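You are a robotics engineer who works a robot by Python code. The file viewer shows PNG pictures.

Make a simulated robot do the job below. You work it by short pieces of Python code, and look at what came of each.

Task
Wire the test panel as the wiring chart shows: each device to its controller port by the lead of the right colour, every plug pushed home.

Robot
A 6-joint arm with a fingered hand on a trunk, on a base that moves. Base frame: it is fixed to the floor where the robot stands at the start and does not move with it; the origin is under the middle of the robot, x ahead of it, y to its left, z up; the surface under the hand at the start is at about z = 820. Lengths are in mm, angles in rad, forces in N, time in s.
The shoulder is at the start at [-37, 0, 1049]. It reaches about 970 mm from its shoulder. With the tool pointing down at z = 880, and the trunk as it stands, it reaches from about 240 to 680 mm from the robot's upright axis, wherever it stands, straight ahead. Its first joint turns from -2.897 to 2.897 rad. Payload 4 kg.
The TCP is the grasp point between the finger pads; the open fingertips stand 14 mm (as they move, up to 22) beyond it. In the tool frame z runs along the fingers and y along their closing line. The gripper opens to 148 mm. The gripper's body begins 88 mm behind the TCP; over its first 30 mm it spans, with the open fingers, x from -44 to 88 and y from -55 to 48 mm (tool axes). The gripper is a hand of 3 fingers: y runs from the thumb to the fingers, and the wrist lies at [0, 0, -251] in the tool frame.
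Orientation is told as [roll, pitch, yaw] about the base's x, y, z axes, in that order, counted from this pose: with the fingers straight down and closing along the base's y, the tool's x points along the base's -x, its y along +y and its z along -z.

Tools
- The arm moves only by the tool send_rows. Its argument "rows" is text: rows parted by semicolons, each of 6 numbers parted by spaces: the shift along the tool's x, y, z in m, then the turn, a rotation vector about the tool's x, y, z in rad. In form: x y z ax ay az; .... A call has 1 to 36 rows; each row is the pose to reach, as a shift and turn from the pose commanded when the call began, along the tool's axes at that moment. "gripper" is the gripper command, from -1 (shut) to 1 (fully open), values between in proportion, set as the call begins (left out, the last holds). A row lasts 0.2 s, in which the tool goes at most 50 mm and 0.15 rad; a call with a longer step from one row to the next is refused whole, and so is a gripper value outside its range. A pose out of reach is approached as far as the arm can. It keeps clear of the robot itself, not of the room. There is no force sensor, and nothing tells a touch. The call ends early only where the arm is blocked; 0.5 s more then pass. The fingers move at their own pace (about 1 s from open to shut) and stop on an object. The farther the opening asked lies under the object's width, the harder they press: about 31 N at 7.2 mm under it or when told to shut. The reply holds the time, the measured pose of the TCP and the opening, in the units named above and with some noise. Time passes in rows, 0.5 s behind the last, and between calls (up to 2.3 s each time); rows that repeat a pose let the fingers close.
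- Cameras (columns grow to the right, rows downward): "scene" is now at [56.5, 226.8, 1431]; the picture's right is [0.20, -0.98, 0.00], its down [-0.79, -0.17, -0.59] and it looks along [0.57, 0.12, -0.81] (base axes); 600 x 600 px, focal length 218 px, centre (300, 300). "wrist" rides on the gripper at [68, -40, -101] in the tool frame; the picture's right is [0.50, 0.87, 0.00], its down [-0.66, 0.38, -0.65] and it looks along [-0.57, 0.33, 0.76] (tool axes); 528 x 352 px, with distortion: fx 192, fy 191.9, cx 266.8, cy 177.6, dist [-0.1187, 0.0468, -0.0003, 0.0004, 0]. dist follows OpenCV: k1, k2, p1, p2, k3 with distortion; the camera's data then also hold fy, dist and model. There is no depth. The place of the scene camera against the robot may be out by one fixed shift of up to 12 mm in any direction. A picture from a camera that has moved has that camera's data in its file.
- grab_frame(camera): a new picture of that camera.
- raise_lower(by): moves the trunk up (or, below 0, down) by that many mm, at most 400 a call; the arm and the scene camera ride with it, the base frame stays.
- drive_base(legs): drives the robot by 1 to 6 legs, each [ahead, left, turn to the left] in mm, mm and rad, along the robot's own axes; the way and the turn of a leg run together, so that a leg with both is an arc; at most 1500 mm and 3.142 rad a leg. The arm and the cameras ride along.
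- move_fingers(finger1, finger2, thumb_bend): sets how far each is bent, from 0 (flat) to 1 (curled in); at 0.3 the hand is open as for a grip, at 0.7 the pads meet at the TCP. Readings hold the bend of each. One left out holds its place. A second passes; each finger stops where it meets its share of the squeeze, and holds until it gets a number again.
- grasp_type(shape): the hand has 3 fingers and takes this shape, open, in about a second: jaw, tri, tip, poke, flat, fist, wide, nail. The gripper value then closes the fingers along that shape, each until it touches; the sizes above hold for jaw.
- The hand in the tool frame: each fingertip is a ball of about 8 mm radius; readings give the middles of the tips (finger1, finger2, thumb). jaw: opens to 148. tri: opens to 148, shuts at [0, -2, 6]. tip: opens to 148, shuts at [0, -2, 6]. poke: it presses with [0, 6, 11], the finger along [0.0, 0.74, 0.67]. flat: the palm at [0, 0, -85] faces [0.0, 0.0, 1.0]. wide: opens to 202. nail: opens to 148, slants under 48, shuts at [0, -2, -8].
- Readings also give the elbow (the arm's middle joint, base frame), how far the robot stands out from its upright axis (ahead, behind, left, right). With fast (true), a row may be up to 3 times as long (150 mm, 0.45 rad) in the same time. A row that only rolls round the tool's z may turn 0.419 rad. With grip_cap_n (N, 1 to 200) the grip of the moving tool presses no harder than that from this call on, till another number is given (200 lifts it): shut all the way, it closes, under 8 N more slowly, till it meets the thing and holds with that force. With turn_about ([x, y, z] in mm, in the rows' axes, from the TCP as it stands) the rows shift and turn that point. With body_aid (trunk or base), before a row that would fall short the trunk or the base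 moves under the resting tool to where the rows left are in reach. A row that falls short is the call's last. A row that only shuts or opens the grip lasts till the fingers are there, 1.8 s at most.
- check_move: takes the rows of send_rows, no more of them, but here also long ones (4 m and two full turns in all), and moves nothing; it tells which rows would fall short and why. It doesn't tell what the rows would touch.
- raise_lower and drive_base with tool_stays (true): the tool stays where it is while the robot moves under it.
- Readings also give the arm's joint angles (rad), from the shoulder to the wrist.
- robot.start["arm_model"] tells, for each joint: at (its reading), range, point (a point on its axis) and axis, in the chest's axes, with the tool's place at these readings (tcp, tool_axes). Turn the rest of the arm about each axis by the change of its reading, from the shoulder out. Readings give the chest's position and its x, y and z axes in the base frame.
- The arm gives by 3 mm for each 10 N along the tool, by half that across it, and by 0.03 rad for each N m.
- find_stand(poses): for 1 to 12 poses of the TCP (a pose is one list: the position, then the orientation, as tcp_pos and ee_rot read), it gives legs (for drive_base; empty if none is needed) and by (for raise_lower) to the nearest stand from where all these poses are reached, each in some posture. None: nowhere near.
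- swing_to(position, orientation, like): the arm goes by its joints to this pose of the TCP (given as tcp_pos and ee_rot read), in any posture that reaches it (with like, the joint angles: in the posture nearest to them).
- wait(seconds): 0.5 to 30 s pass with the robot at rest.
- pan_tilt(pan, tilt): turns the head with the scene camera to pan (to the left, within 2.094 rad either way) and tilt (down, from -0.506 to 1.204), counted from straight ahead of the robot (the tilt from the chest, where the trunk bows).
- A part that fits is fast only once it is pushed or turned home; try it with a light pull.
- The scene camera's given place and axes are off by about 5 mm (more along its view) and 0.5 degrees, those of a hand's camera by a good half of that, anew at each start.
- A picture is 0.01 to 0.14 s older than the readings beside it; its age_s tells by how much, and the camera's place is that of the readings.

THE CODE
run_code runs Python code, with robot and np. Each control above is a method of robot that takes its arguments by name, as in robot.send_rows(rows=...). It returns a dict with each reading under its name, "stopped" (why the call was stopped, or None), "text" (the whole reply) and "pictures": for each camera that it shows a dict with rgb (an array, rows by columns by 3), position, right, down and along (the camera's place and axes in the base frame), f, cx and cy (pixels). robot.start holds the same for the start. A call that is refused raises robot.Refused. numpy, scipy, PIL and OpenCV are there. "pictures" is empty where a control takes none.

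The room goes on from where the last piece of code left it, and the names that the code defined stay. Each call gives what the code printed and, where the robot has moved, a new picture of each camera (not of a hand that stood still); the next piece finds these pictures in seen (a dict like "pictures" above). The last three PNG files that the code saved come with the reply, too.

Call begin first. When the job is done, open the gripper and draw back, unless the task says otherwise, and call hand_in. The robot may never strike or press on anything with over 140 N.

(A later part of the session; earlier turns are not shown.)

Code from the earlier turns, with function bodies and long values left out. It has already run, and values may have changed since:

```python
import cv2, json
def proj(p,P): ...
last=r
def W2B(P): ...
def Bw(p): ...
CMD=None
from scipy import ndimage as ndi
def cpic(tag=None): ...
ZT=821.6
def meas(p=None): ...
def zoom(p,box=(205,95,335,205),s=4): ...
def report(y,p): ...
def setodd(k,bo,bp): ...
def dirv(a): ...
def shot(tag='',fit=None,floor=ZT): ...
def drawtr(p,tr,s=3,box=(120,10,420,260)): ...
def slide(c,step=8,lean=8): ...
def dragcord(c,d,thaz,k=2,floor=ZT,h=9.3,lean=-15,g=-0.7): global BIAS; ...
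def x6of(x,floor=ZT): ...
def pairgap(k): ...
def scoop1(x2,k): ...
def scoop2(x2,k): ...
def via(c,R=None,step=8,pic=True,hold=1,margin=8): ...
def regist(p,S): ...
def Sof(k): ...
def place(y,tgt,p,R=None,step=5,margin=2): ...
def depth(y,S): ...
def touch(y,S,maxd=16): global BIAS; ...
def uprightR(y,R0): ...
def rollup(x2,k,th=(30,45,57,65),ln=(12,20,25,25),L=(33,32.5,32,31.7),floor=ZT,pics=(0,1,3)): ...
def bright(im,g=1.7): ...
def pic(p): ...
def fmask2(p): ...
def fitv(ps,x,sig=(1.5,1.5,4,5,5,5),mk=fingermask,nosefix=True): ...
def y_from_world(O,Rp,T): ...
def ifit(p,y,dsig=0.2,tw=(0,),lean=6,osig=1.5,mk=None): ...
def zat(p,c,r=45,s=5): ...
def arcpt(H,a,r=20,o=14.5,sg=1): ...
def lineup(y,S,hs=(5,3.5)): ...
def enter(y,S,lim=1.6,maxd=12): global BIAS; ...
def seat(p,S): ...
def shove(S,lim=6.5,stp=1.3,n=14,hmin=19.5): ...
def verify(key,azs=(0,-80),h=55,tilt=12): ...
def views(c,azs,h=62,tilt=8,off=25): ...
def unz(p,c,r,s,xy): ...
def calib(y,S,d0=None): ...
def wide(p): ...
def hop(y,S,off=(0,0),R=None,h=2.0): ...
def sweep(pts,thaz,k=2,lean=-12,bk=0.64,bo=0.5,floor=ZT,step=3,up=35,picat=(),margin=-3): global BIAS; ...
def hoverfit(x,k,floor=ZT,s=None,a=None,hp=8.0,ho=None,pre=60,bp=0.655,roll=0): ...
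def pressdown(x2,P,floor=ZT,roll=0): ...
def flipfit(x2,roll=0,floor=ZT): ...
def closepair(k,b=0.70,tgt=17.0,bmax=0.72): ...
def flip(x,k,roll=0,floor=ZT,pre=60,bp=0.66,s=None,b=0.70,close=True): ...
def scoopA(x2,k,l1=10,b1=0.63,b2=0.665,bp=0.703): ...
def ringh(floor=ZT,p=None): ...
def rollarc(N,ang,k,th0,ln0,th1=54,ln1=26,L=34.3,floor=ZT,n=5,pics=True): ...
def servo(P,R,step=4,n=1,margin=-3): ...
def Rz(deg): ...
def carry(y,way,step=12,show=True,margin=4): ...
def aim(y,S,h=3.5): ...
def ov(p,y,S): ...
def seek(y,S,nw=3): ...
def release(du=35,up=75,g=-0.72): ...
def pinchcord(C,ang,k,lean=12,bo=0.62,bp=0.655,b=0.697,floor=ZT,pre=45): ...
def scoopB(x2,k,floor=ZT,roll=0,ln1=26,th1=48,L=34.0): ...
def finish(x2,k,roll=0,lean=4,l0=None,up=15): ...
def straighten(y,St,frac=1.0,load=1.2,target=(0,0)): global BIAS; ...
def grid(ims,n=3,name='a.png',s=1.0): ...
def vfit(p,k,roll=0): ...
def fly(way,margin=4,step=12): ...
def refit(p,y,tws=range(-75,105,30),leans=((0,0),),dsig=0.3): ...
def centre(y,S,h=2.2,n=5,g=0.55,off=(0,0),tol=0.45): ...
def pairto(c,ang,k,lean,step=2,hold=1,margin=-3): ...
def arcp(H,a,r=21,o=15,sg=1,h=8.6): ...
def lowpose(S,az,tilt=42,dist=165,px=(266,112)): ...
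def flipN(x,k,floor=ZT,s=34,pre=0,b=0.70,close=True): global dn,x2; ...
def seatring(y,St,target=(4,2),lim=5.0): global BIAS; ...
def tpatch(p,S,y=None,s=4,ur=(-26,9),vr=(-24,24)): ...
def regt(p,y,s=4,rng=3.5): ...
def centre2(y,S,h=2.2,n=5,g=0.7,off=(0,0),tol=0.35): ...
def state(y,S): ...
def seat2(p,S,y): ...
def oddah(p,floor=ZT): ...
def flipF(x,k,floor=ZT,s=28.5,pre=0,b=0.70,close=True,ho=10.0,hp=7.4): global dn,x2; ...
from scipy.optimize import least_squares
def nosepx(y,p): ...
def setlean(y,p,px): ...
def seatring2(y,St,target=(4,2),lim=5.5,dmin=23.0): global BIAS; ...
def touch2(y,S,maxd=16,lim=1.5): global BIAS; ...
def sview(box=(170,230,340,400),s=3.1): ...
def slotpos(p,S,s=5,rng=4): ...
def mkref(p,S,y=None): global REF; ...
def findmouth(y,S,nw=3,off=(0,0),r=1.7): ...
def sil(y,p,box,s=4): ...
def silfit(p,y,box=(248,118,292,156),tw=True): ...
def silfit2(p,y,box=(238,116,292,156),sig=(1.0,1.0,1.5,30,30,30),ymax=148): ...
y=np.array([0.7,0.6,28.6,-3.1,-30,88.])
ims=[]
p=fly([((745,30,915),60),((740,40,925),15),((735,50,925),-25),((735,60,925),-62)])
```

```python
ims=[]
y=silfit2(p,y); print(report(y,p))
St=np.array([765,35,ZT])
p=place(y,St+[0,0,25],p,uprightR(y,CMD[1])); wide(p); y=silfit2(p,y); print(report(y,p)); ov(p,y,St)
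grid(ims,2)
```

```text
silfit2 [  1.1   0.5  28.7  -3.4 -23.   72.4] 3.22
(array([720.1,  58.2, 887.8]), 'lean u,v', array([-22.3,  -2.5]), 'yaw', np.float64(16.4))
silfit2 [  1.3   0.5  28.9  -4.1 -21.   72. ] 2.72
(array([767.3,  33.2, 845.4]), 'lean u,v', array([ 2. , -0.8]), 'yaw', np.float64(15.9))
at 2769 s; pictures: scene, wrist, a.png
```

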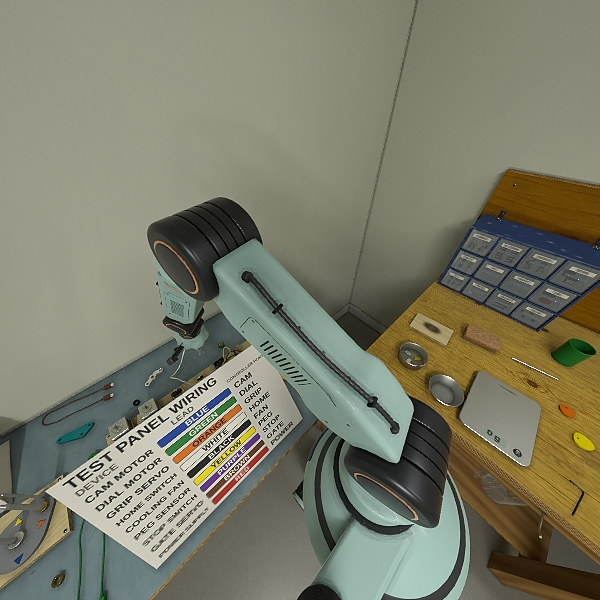

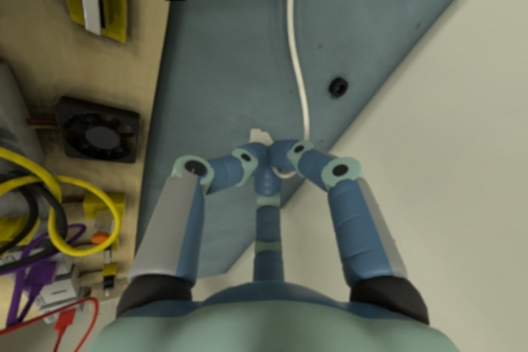

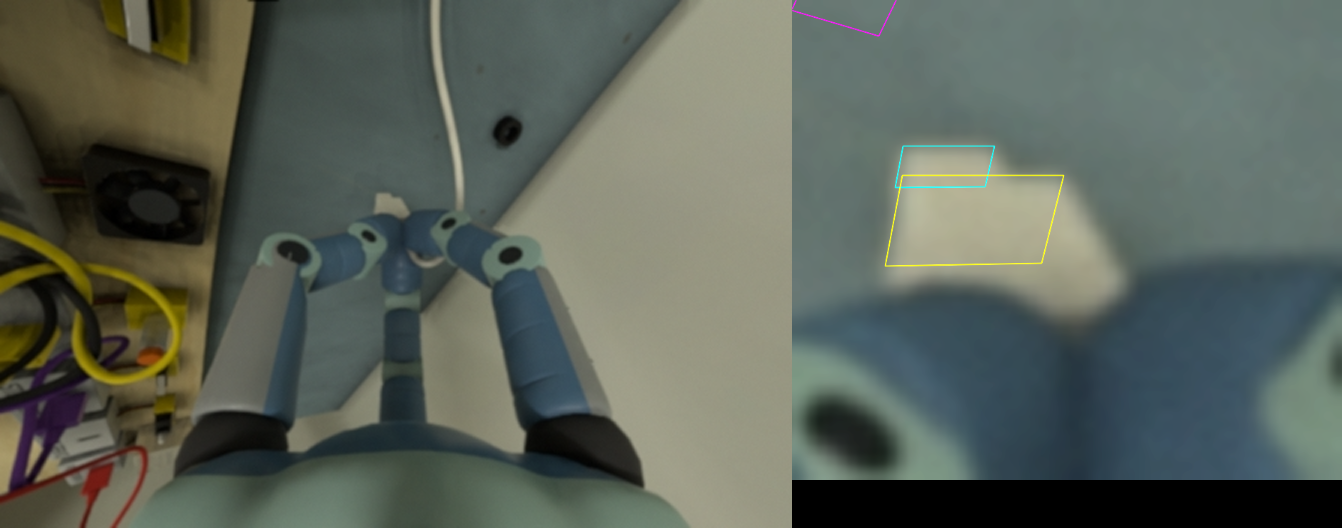

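```python
ims=[]
p=place(y,St+[0,0,7],p,uprightR(y,CMD[1])); y=silfit2(p,y); print(report(y,p))
y=touch2(y,St); p=cpic(); y=silfit2(p,y,sig=(1,1,.2,30,30,30)); ov(p,y,St); print(report(y,p))
grid(ims,2)
```

```text
silfit2 [  1.5   0.4  29.3  -4.8 -19.7  70.9] 3.4
(array([765.1,  36.4, 828.7]), 'lean u,v', array([ 1.6, -0.6]), 'yaw', np.float64(16.8))
touch [(np.float64(6.0), np.float64(-0.1)), (np.float64(4.4), np.float64(-0.3)), (np.float64(3.1), np.float64(-0.3)), (np.float64(2.2), np.float64(0.3)), (np.float64(0.3), np.float64(-0.2)), (np.float64(-0.7), np.float64(0.2)), (np.float64(-1.2), np.float64(1.1)), (np.float64(-1.7), np.float64(2.0))] d 28.3
silfit2 [  1.5   0.1  28.3  -5.1 -18.3  67.1] 3.3
(array([765.5,  34.5, 825.8]), 'lean u,v', array([ 2.6, -1.1]), 'yaw', np.float64(20.5))
at 2776 s; pictures: scene, wrist, a.png
```

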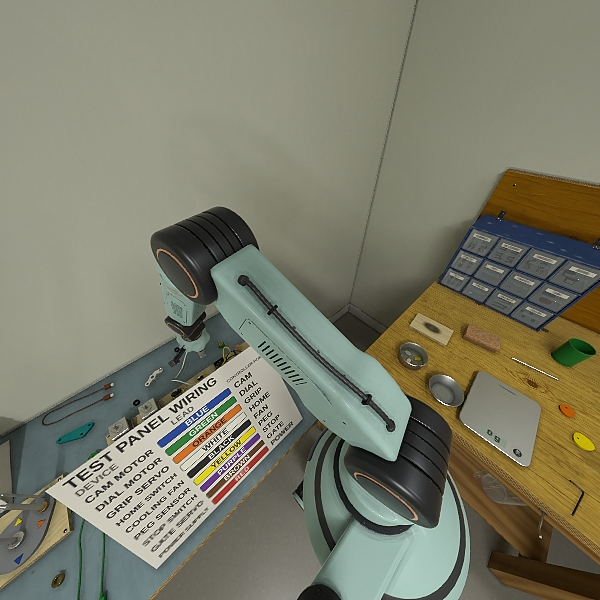

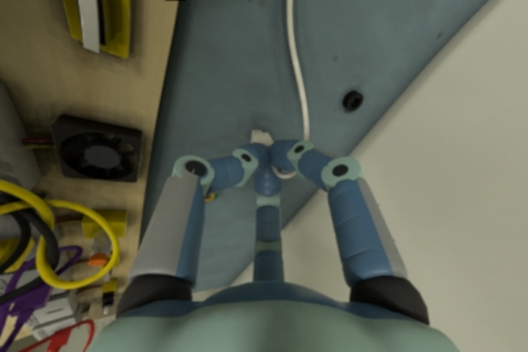

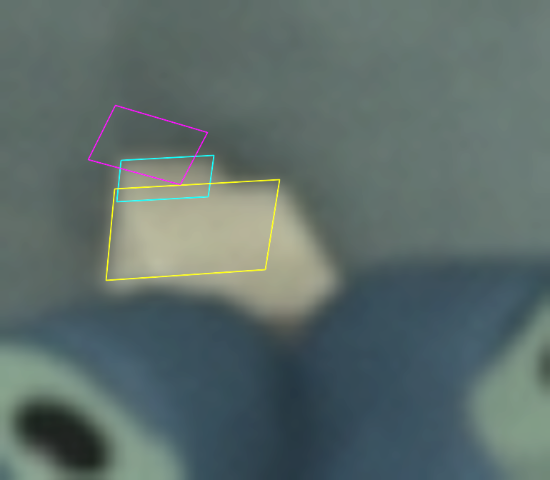

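```python
ims=[]
y,p=seatring2(y,St,target=(8,7),lim=6.0); y=silfit2(p,y,sig=(1,1,.5,30,30,30)); ov(p,y,St); print(report(y,p))
grid(ims,4)
```

```text
[(np.float64(-0.4), np.float64(2.1)), (np.float64(-0.9), np.float64(2.9)), (np.float64(-0.9), np.float64(4.2)), (np.float64(-1.0), np.float64(5.4)), (np.float64(-1.6), np.float64(6.1))]
silfit2 [ 1.4 -0.  28.5 -2.6 -4.6 67.6] 3.01
(array([758.5,  28.9, 827.3]), 'lean u,v', array([-11.5, -10.2]), 'yaw', np.float64(20.4))
at 2785 s; pictures: scene, wrist, a.png
```

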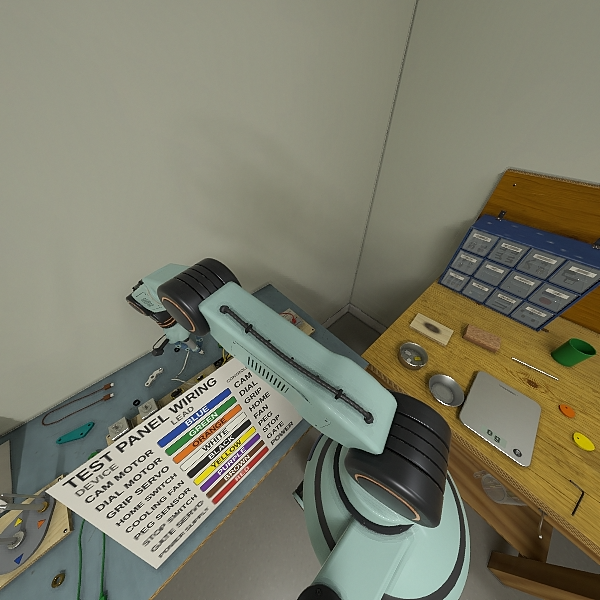

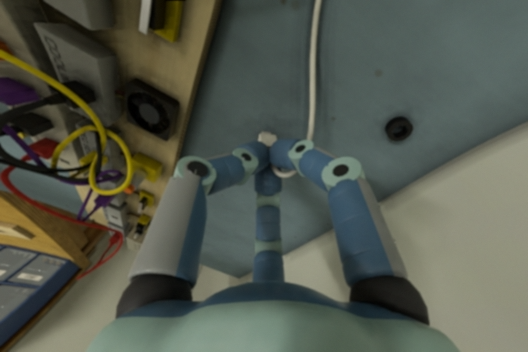

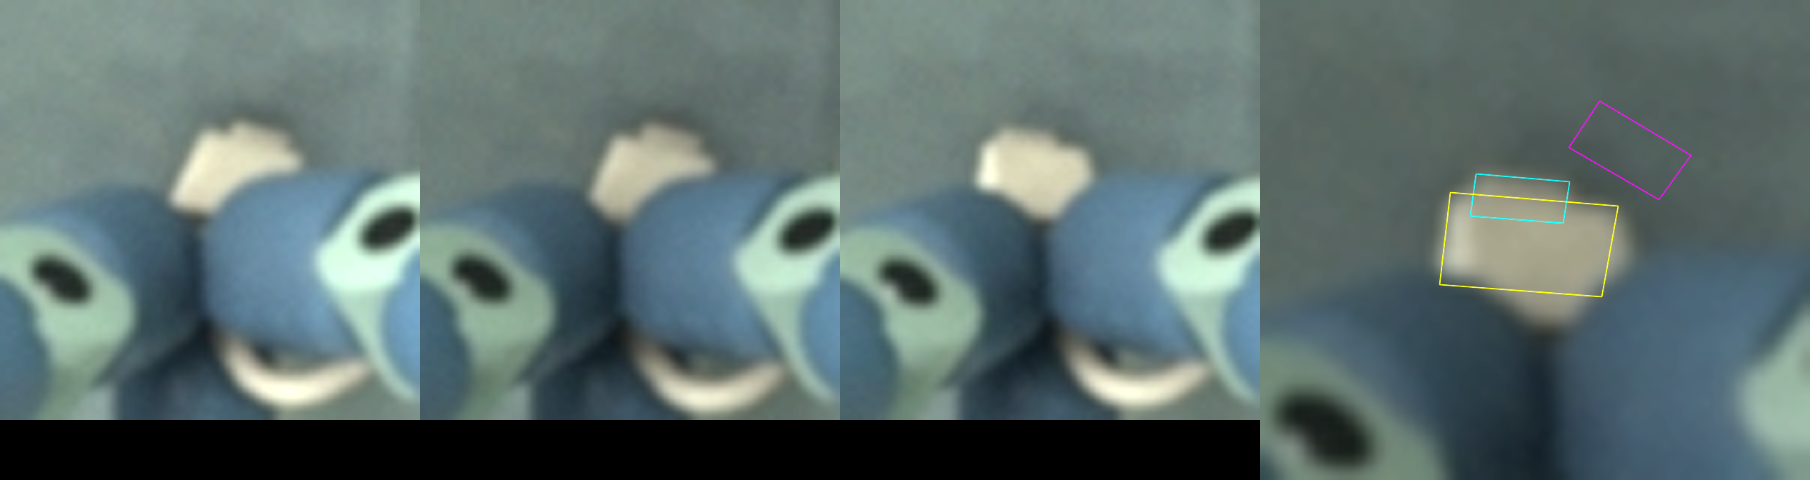

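```python
ims=[]
S=Sof('cHOME'); print(S)
p=fly([((755,40,930),-70),((700,60,965),-80),((630,65,970),-82),((585,62,950),-82)])
grid(ims,2)
```

```text
[573.9  60.5 852.6]
at 2792 s; pictures: scene, wrist, a.png
```

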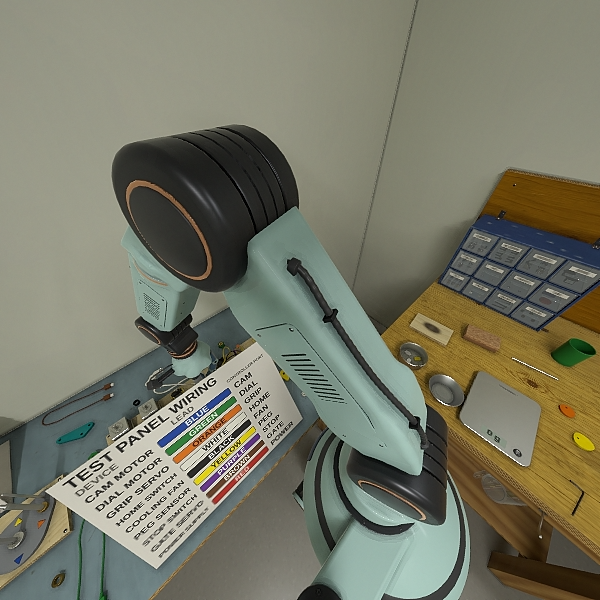

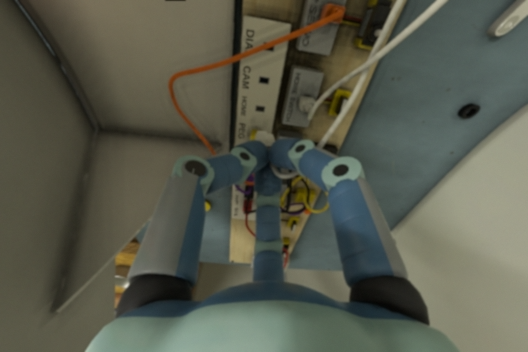

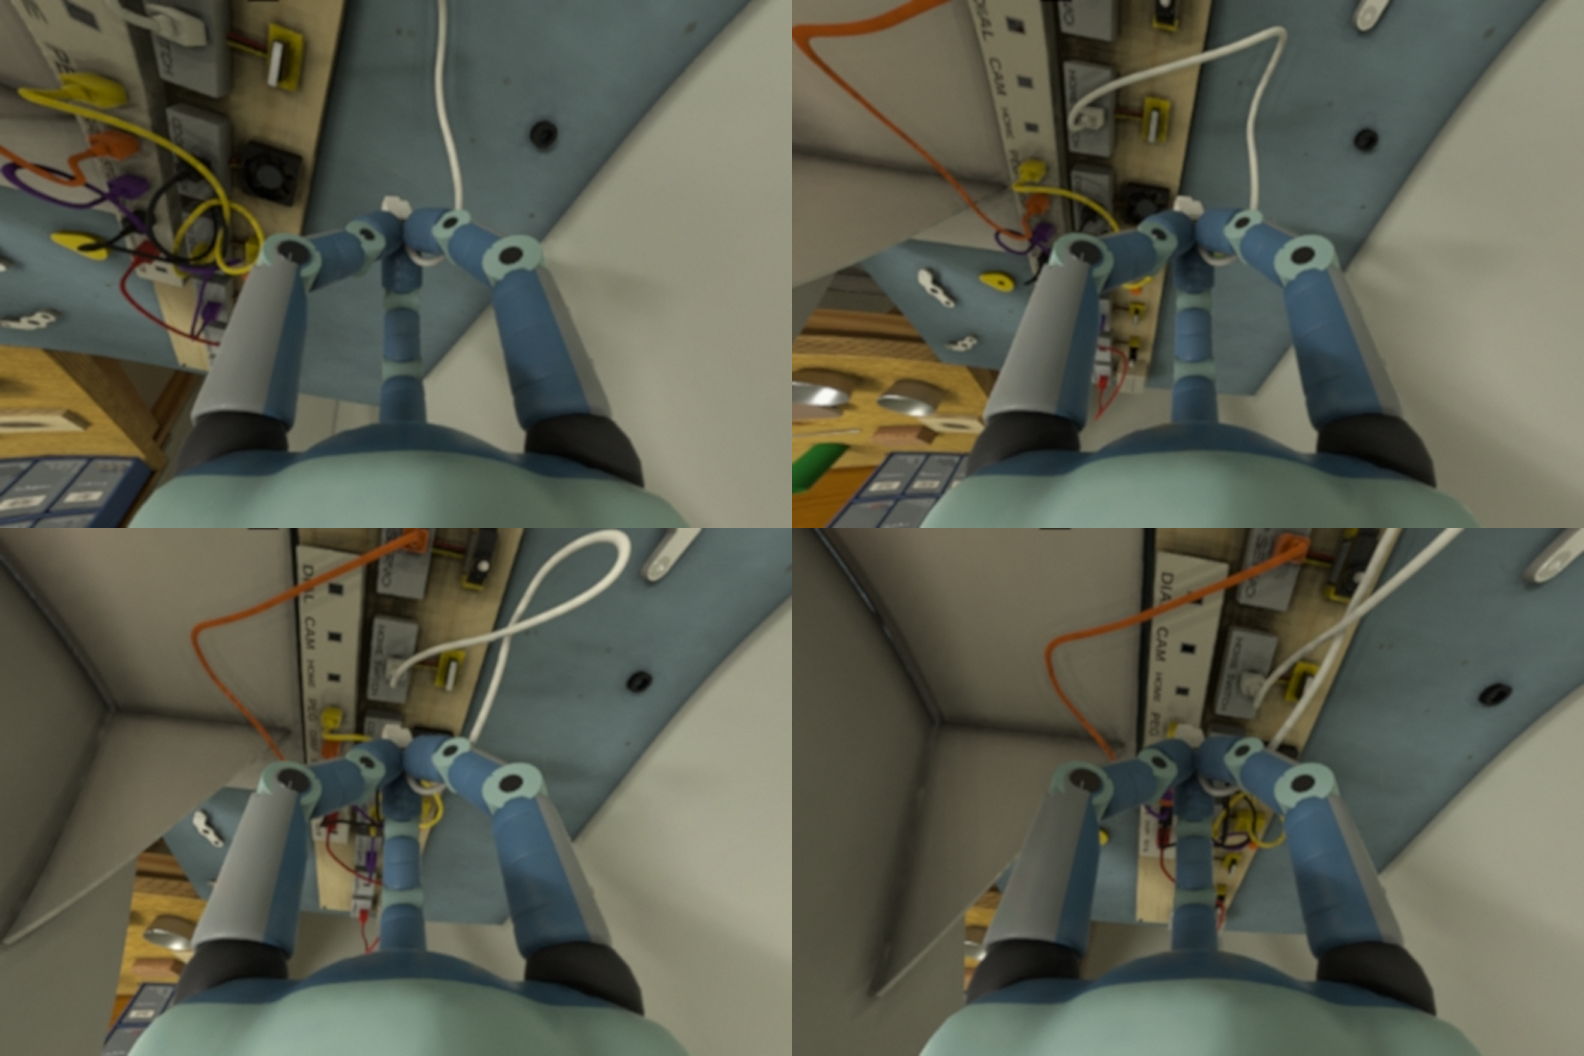

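```python
ims=[]
p=place(y,S+[0,0,30],p,margin=0); ov(p,y,S); wide(p)
p=place(y,S+[0,0,12],p,margin=-2); ov(p,y,S); wide(p)
print(report(y,p)); grid(ims,2)
```

```text
(array([573.7,  59.6, 864.4]), 'lean u,v', array([0.1, 0.1]), 'yaw', np.float64(0.2))
at 2795 s; pictures: scene, wrist, a.png
```

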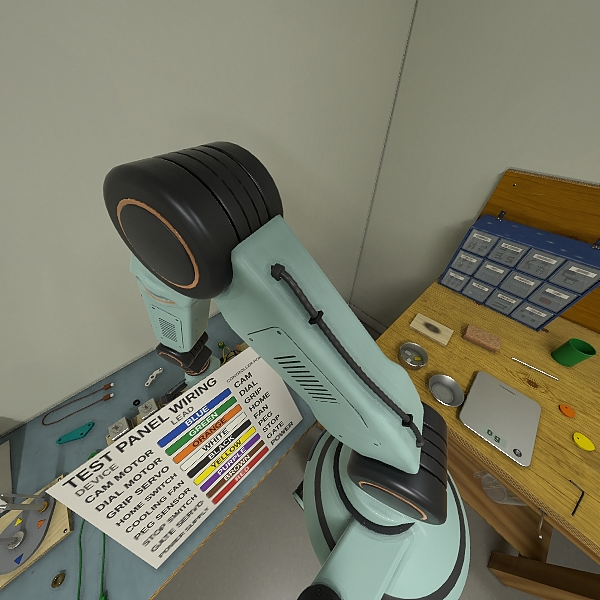

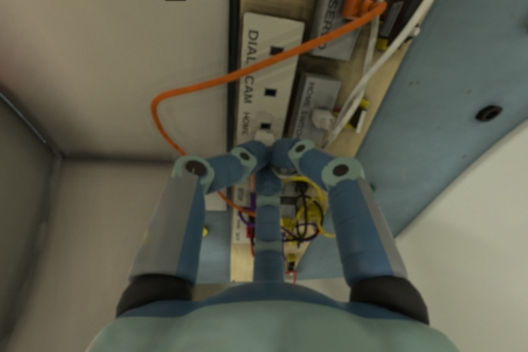

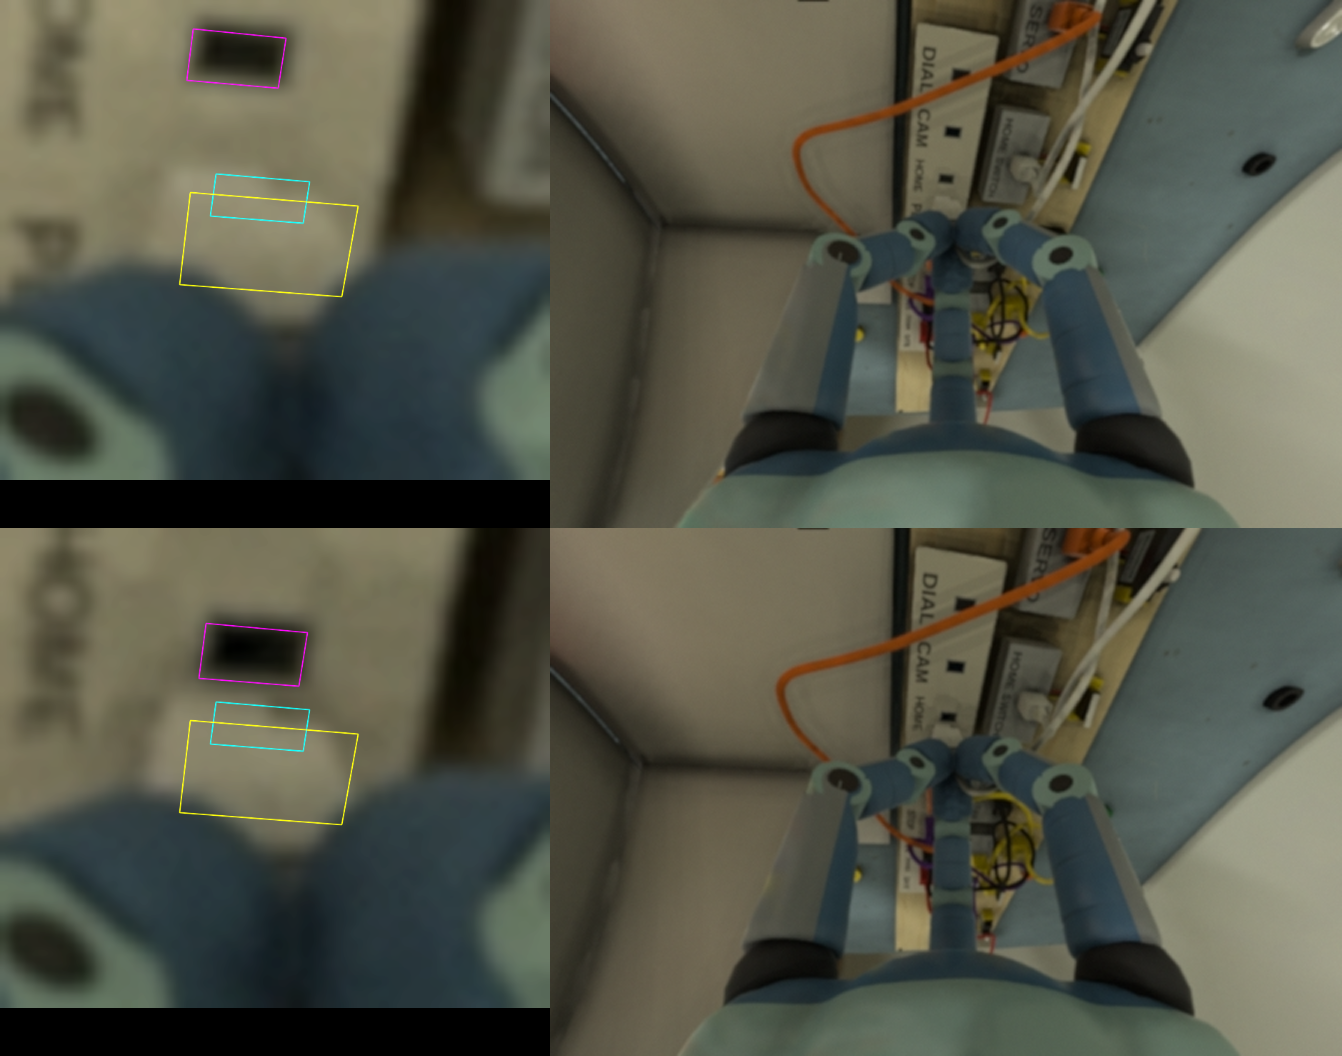

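```python
def enh(p,box=(240,114,295,162),s=10):
    a=p['rgb'][box[1]:box[3],box[0]:box[2]].astype(float); a=ndi.gaussian_filter(a,(0.5,0.5,0))
    g=a[...,2]-0.5*a[...,1]+0.3*(a[...,0]-a[...,1]); ok=a[...,0]>a[...,2]; lo,hi=np.percentile(g[ok&(a[...,0]>80)],[5,99.5])
    g=np.clip((g-lo)/(hi-lo),0,1)*255*ok
    return cv2.resize(np.repeat(g[...,None],3,2).astype(np.uint8),None,fx=s,fy=s,interpolation=cv2.INTER_CUBIC)
ims=[enh(p)]
mkref(p,S,y)
p2=place(y,S+[22,0,22],p,CMD[1],margin=-2); ov(p2,y,S); ims.append(enh(p2))
grid(ims,3)
```

```text
ref slot [0.4 0.4 0. ] 0.97
at 2797 s; pictures: scene, wrist, a.png
```

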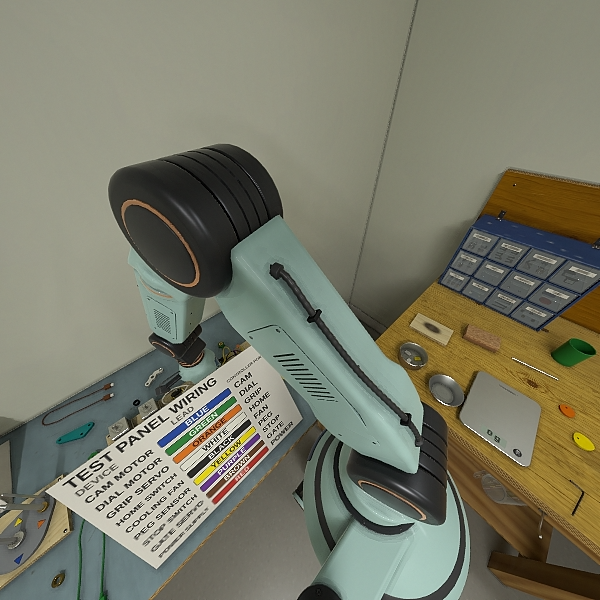

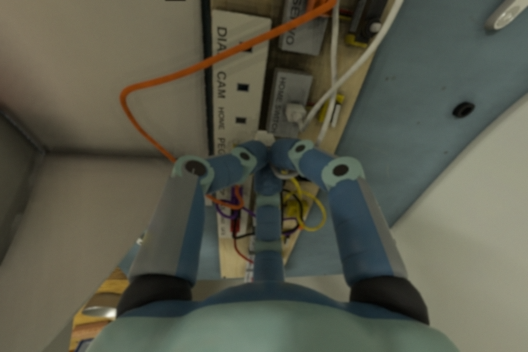

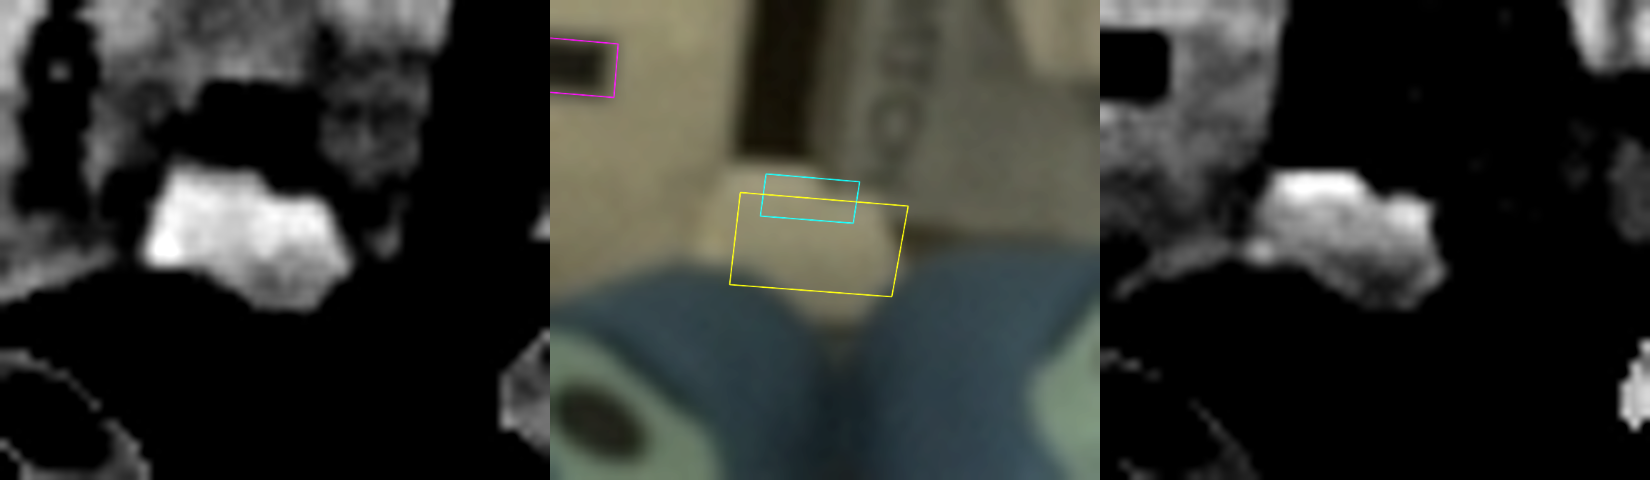

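```python
def silfit3(p,y,box=(246,124,284,152),sig=(.4,.4,.2,30,30,12),ymax=146):
    a=p['rgb'][box[1]:box[3],box[0]:box[2]].astype(float); g=a[...,2]-0.5*a[...,1]+0.3*(a[...,0]-a[...,1])
    blue=ndi.binary_dilation(ndi.binary_opening(a[...,2]>a[...,0]*1.02,iterations=1),iterations=2); valid=~blue; valid[int(ymax-box[1]):]=False
    y=np.array(y,float); z=y.copy()
    for rep in range(2):
        s0=sil(z,p,box); hi=np.median(g[valid&(s0>0.9)]); lo=np.median(g[valid&(s0<0.05)&ndi.binary_dilation(s0>0.5,iterations=4)]); ob=np.clip((g-lo)/(hi-lo),0,1)
        def f(z): return np.r_[(sil(z,p,box)-ob)[valid],(z-y)/np.array(sig)*0.5]
        st=np.array([.15,.15,.2,.4,.4,1.])
        r=least_squares(f,z,x_scale=st,jac=lambda l:np.array([(f(l+e)-f(l-e))/(2*e.sum()) for e in np.diag(st)]).T,loss='soft_l1',f_scale=0.3); z=r.x
    silfit3.dbg=cv2.resize((np.repeat(np.hstack([ob*valid+0.3*~valid,sil(z,p,box)*valid+0.3*~valid])[...,None],3,2)*255).astype(np.uint8),None,fx=7,fy=7,interpolation=cv2.INTER_NEAREST)
    print('silfit3',np.round(z,1),round(r.cost,2),round(hi-lo,1)); return z
ims=[]
y0=y.copy(); y0[4]=-11
y=silfit3(p,y0); ims.append(silfit3.dbg)
p=place(y,S+[0,0,12],p2,margin=-2); y=silfit3(p,y); ims.append(silfit3.dbg); ov(p,y,S); print(report(y,p)); mkref(p,S,y)
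grid(ims,3)
```

```text
silfit3 [  1.5   0.1  28.5  -4.5 -10.9  71.2] 14.33 10.3
silfit3 [  1.4   0.   28.5  -4.6 -10.9  72.1] 14.33 11.3
(array([574.7,  59.6, 863.7]), 'lean u,v', array([-0.3, -0.1]), 'yaw', np.float64(-1.0))
ref slot [ 0.2 -0.   0. ] 0.96
at 2799 s; pictures: scene, wrist, a.png
```

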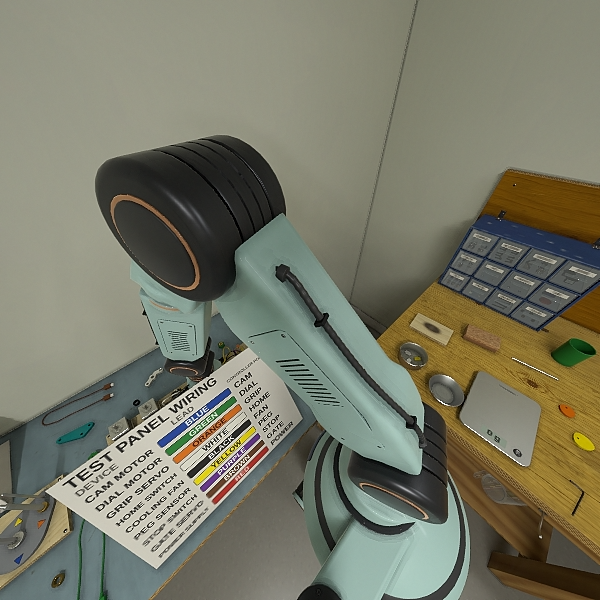

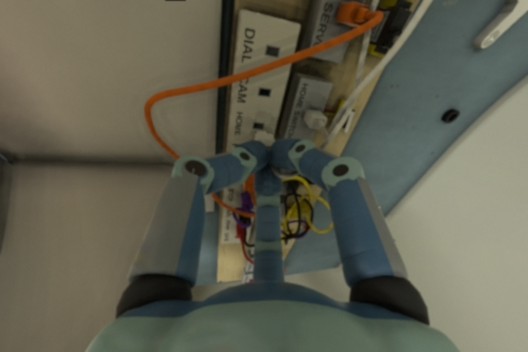

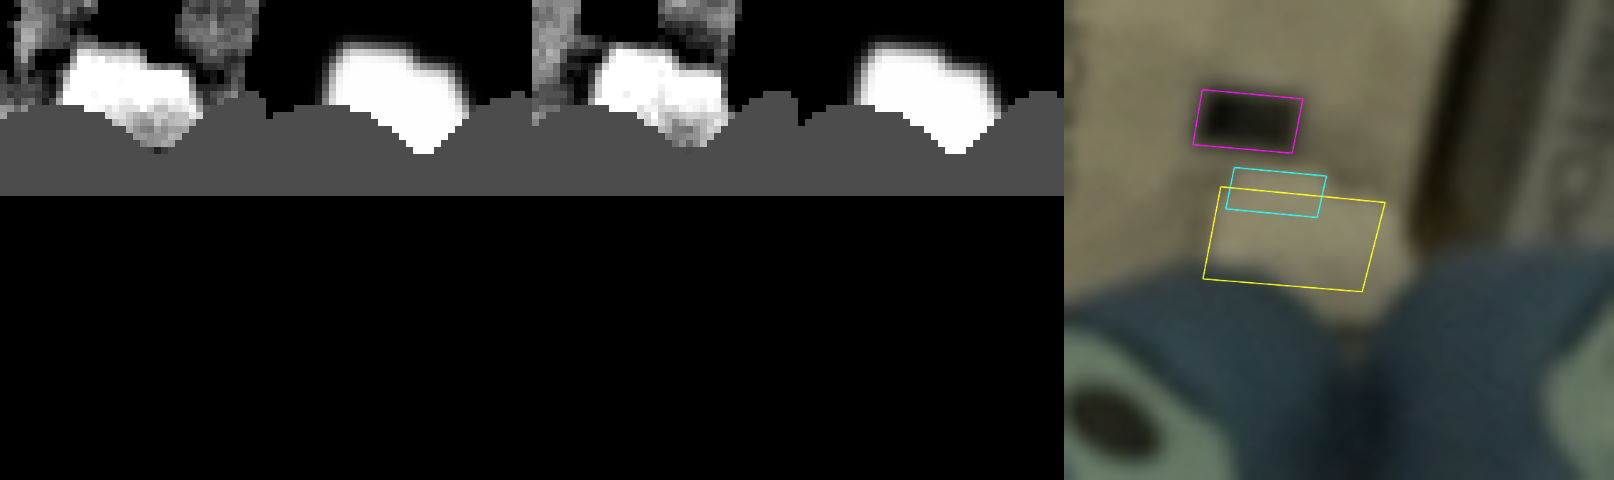

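```python
ims=[]
p=place(y,S+REF[1]+[0,0,5],p,margin=-4); ov(p,y,S)
o,p=centre2(y,S); ov(p,y,S+o)
n,er,p=findmouth(y,S)
grid(ims,3)
```

```text
c2 [-0.3  0.4  5. ] [ 0.7 -0.3] 0.97; c2 [-0.2  0.1  2.8] [ 1.2 -0.3] 0.97; 
c2 [-0.2  0.1  2.8] [ 1.2 -0.3] 0.97; 
enter [(1.4, 0.2), (1.4, 1.6), (-0.4, 1.4), (-2.1, 1.1), (-3.4, 1.4), (-3.6, 2.6)] xy [0.9 1.2]
state [ 0.6  0.5 -3.6] [0.3 0.7 2.6] 0.96
state [-0.3 -0.4 -3.1] [-1.  -0.9  3.1] 0.95
state [-0.3 -0.1 -3.7] [-0.7 -1.   2.2] 0.96
at 2807 s; pictures: scene, wrist, a.png
```

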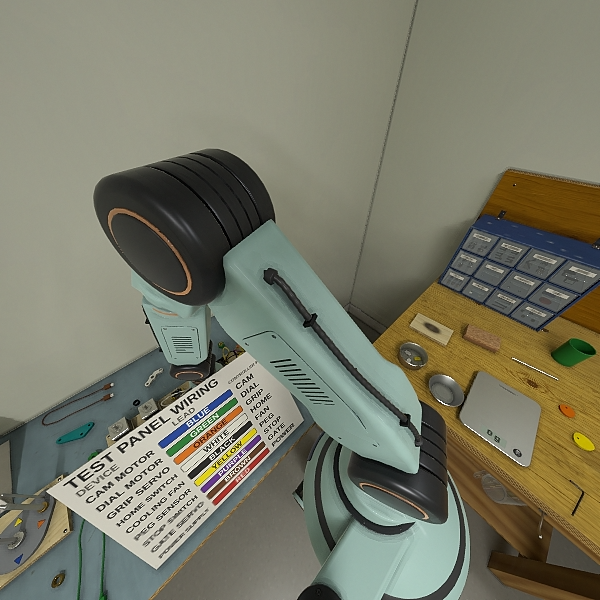

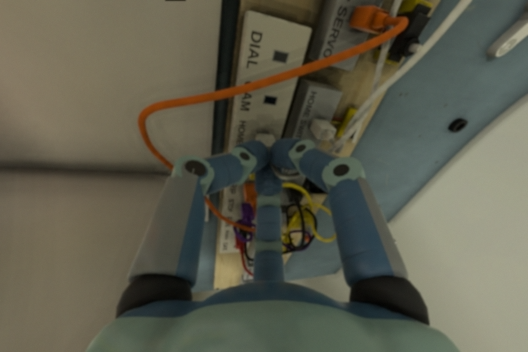

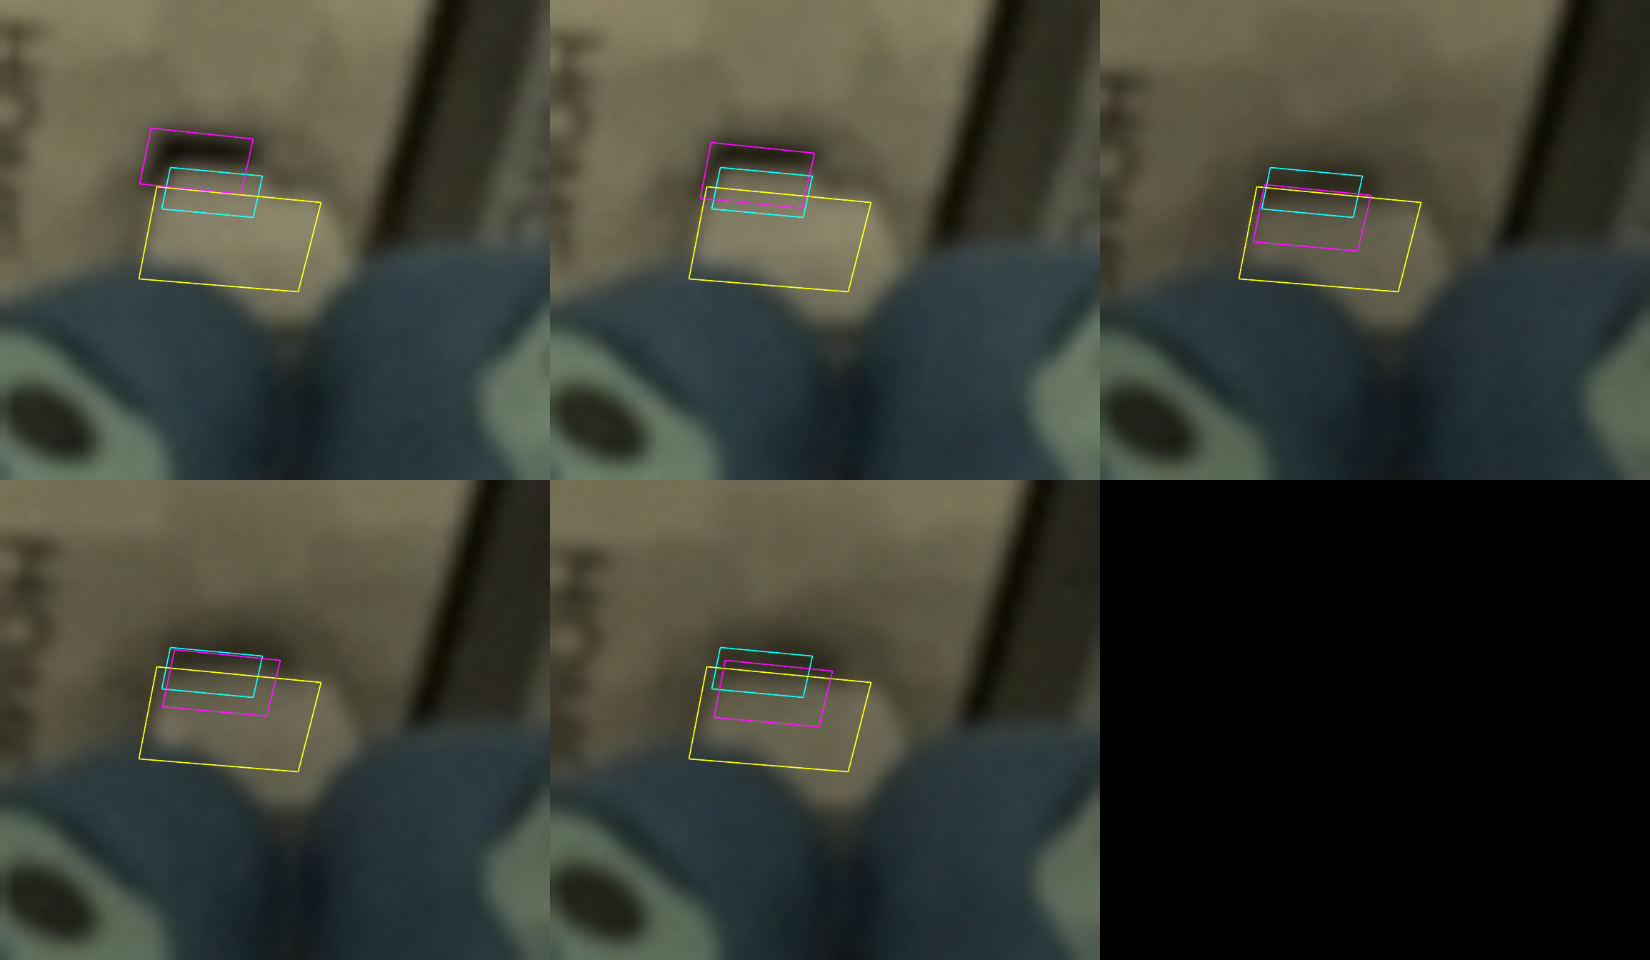

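```python
ims=[]
h,er,p=shove(S,n=16,lim=6.8); n,er,p=state(y,S); ims.append(enh(p))
grid(ims,4)
```

```text
shove [(33.3, 4.1), (31.7, 3.7), (31.1, 4.4), (29.7, 4.3), (28.5, 4.4), (26.5, 3.7), (25.7, 4.2), (25.0, 4.8), (25.5, 6.6), (25.0, 7.4)] er [-0.2 -0.6  7.4]
state [  0.3   0.9 -11.5] [-0.2 -0.6  7.4] 0.95
at 2813 s; pictures: scene, wrist, a.png
```

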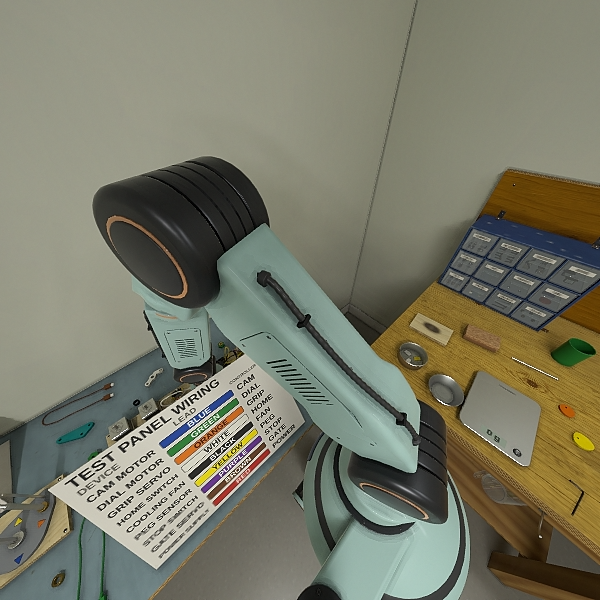

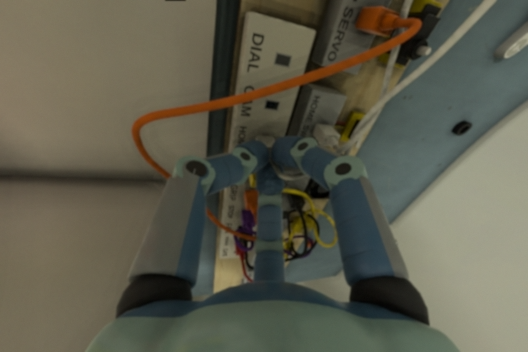

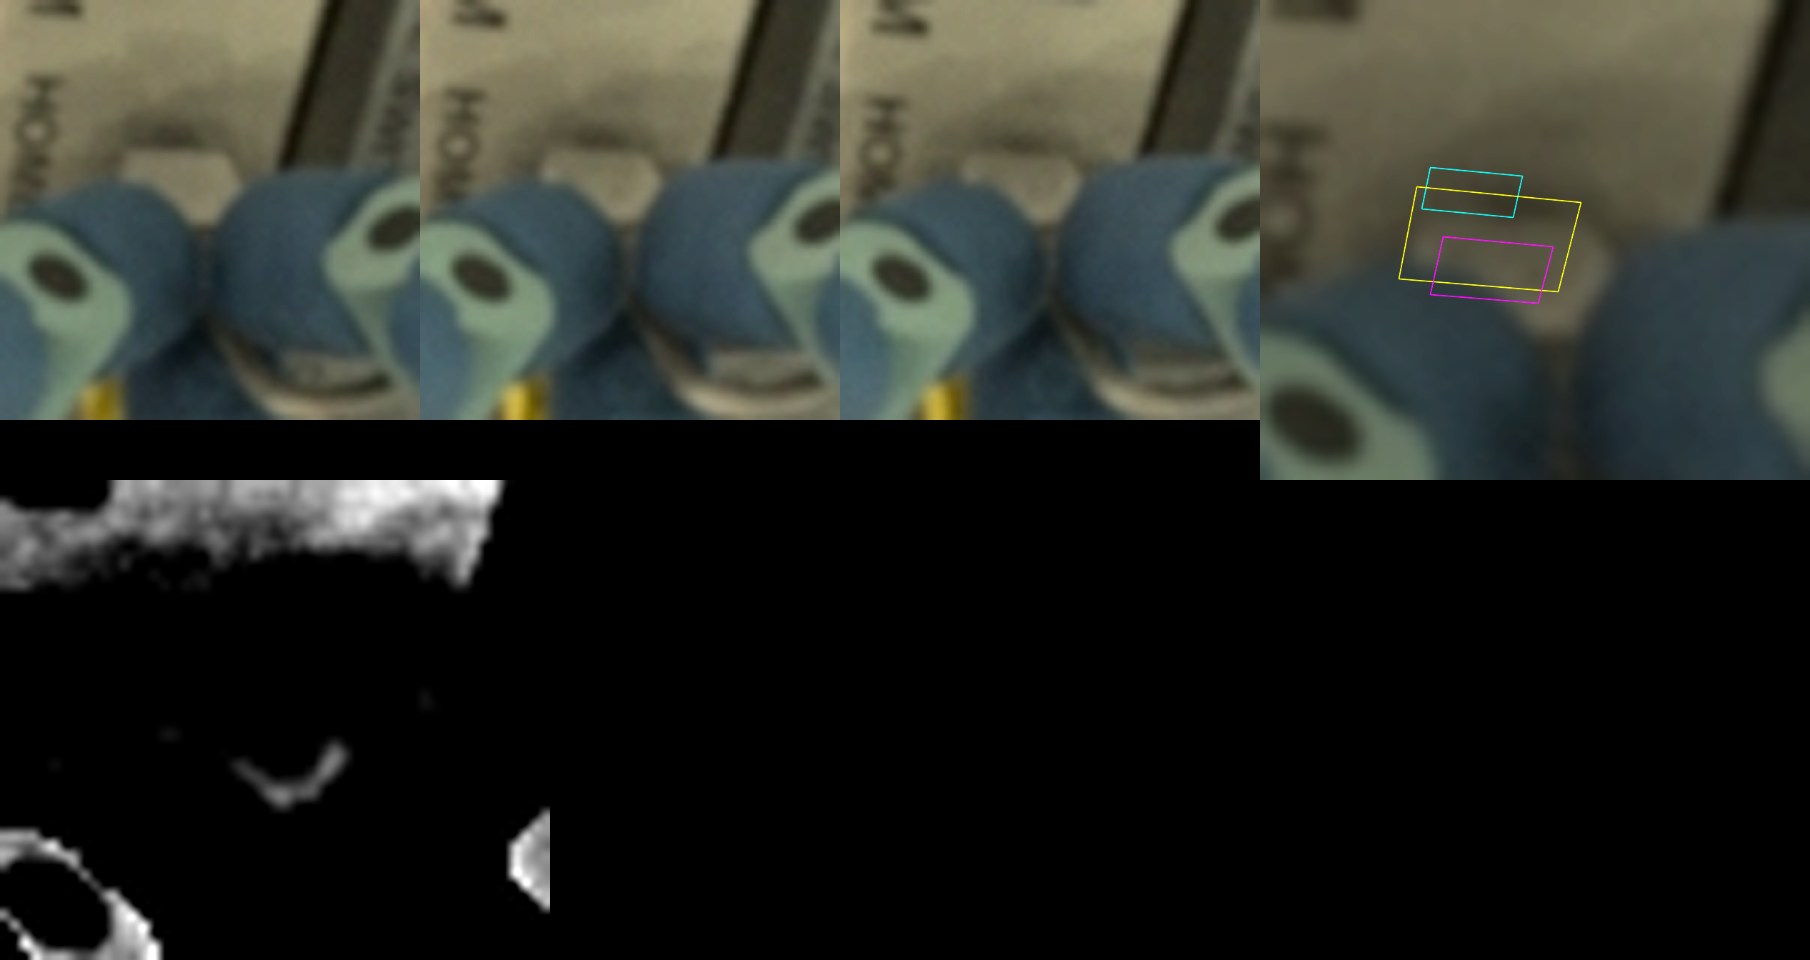

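```python
ims=[]
x=seat2(p,S,y)
o,q=regt(p,y)
def plugover(p,S,h,box=(244,118,292,156),s=12,gain=2.2):
    im=bright(zoom(p,box,s),gain).copy()
    sq=np.array([[1,1],[1,-1],[-1,-1],[-1,1]])
    for hh,c in [(h,(255,255,0)),(h+18,(0,255,255))]:
        q=(proj(p,np.array([Bw(S+[a*6.9,b*4.3,hh]) for a,b in sq]))-box[:2]+0.5)*s; cv2.polylines(im,[q.astype(np.int32)],True,c,1,cv2.LINE_AA)
    return im
ims+= [bright(zoom(p,(244,118,292,156),12),2.2),plugover(p,S+o,0),plugover(p,S+o,4)]
grid(ims,2)
```

```text
shoulder h 0.8 off [0.2 0.2] ang [ 0.2 -1.1  0.6] e 3.6 ring h 25.0 0.95
at 2813 s; pictures: a.png
```

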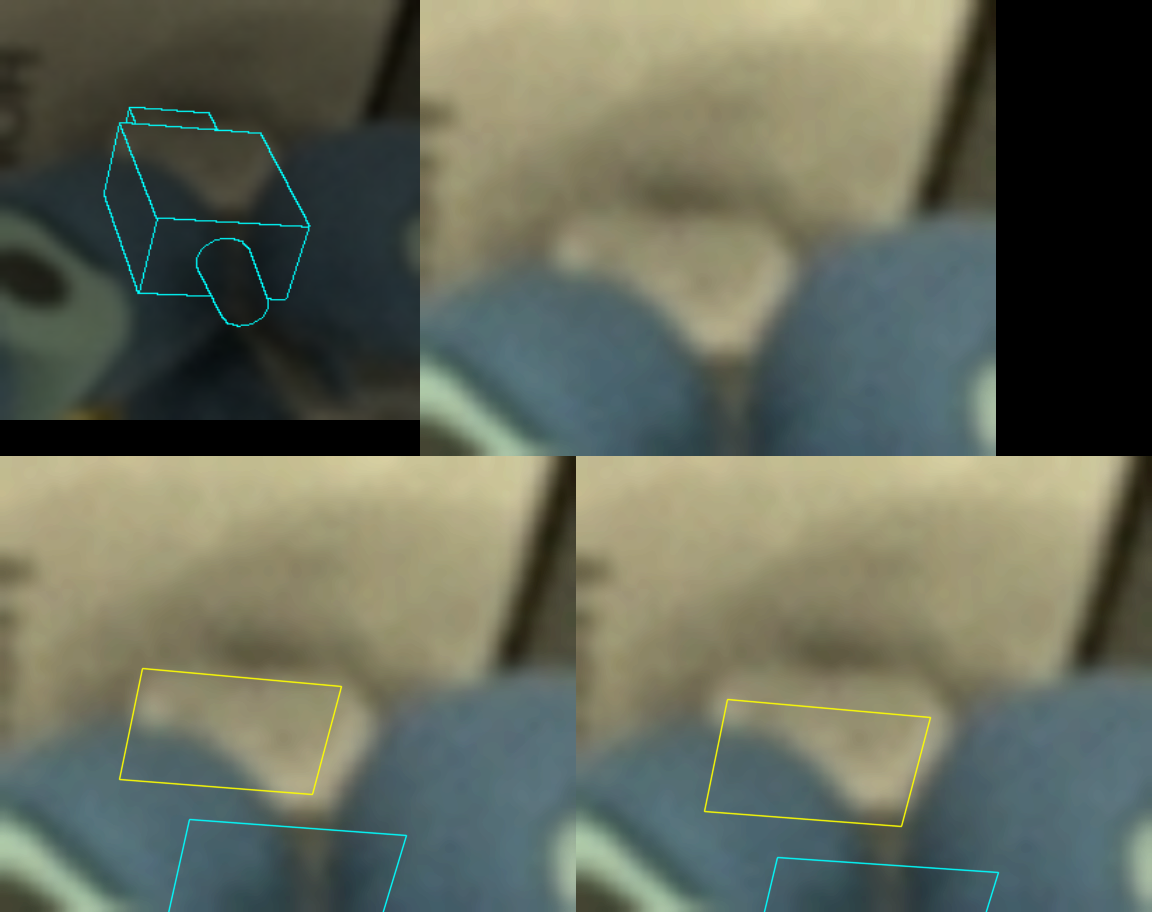

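```python
ims=[]
h,er,p=shove(S,n=4,lim=9.0); x=seat2(p,S,y); o,q=regt(p,y); ims.append(plugover(p,S+o,0)); print(last['bend'])
grid(ims,3)
```

```text
shove [(22.5, 6.2), (22.0, 7.0), (22.0, 8.3), (22.0, 9.6)] er [-1.3  0.2  9.6]
shoulder h 0.4 off [0.1 0.1] ang [0.8 0.2 0.1] e 2.7 ring h 23.1 0.92
[0.67, 0.7, 0.69]
at 2815 s; pictures: scene, wrist, a.png
```

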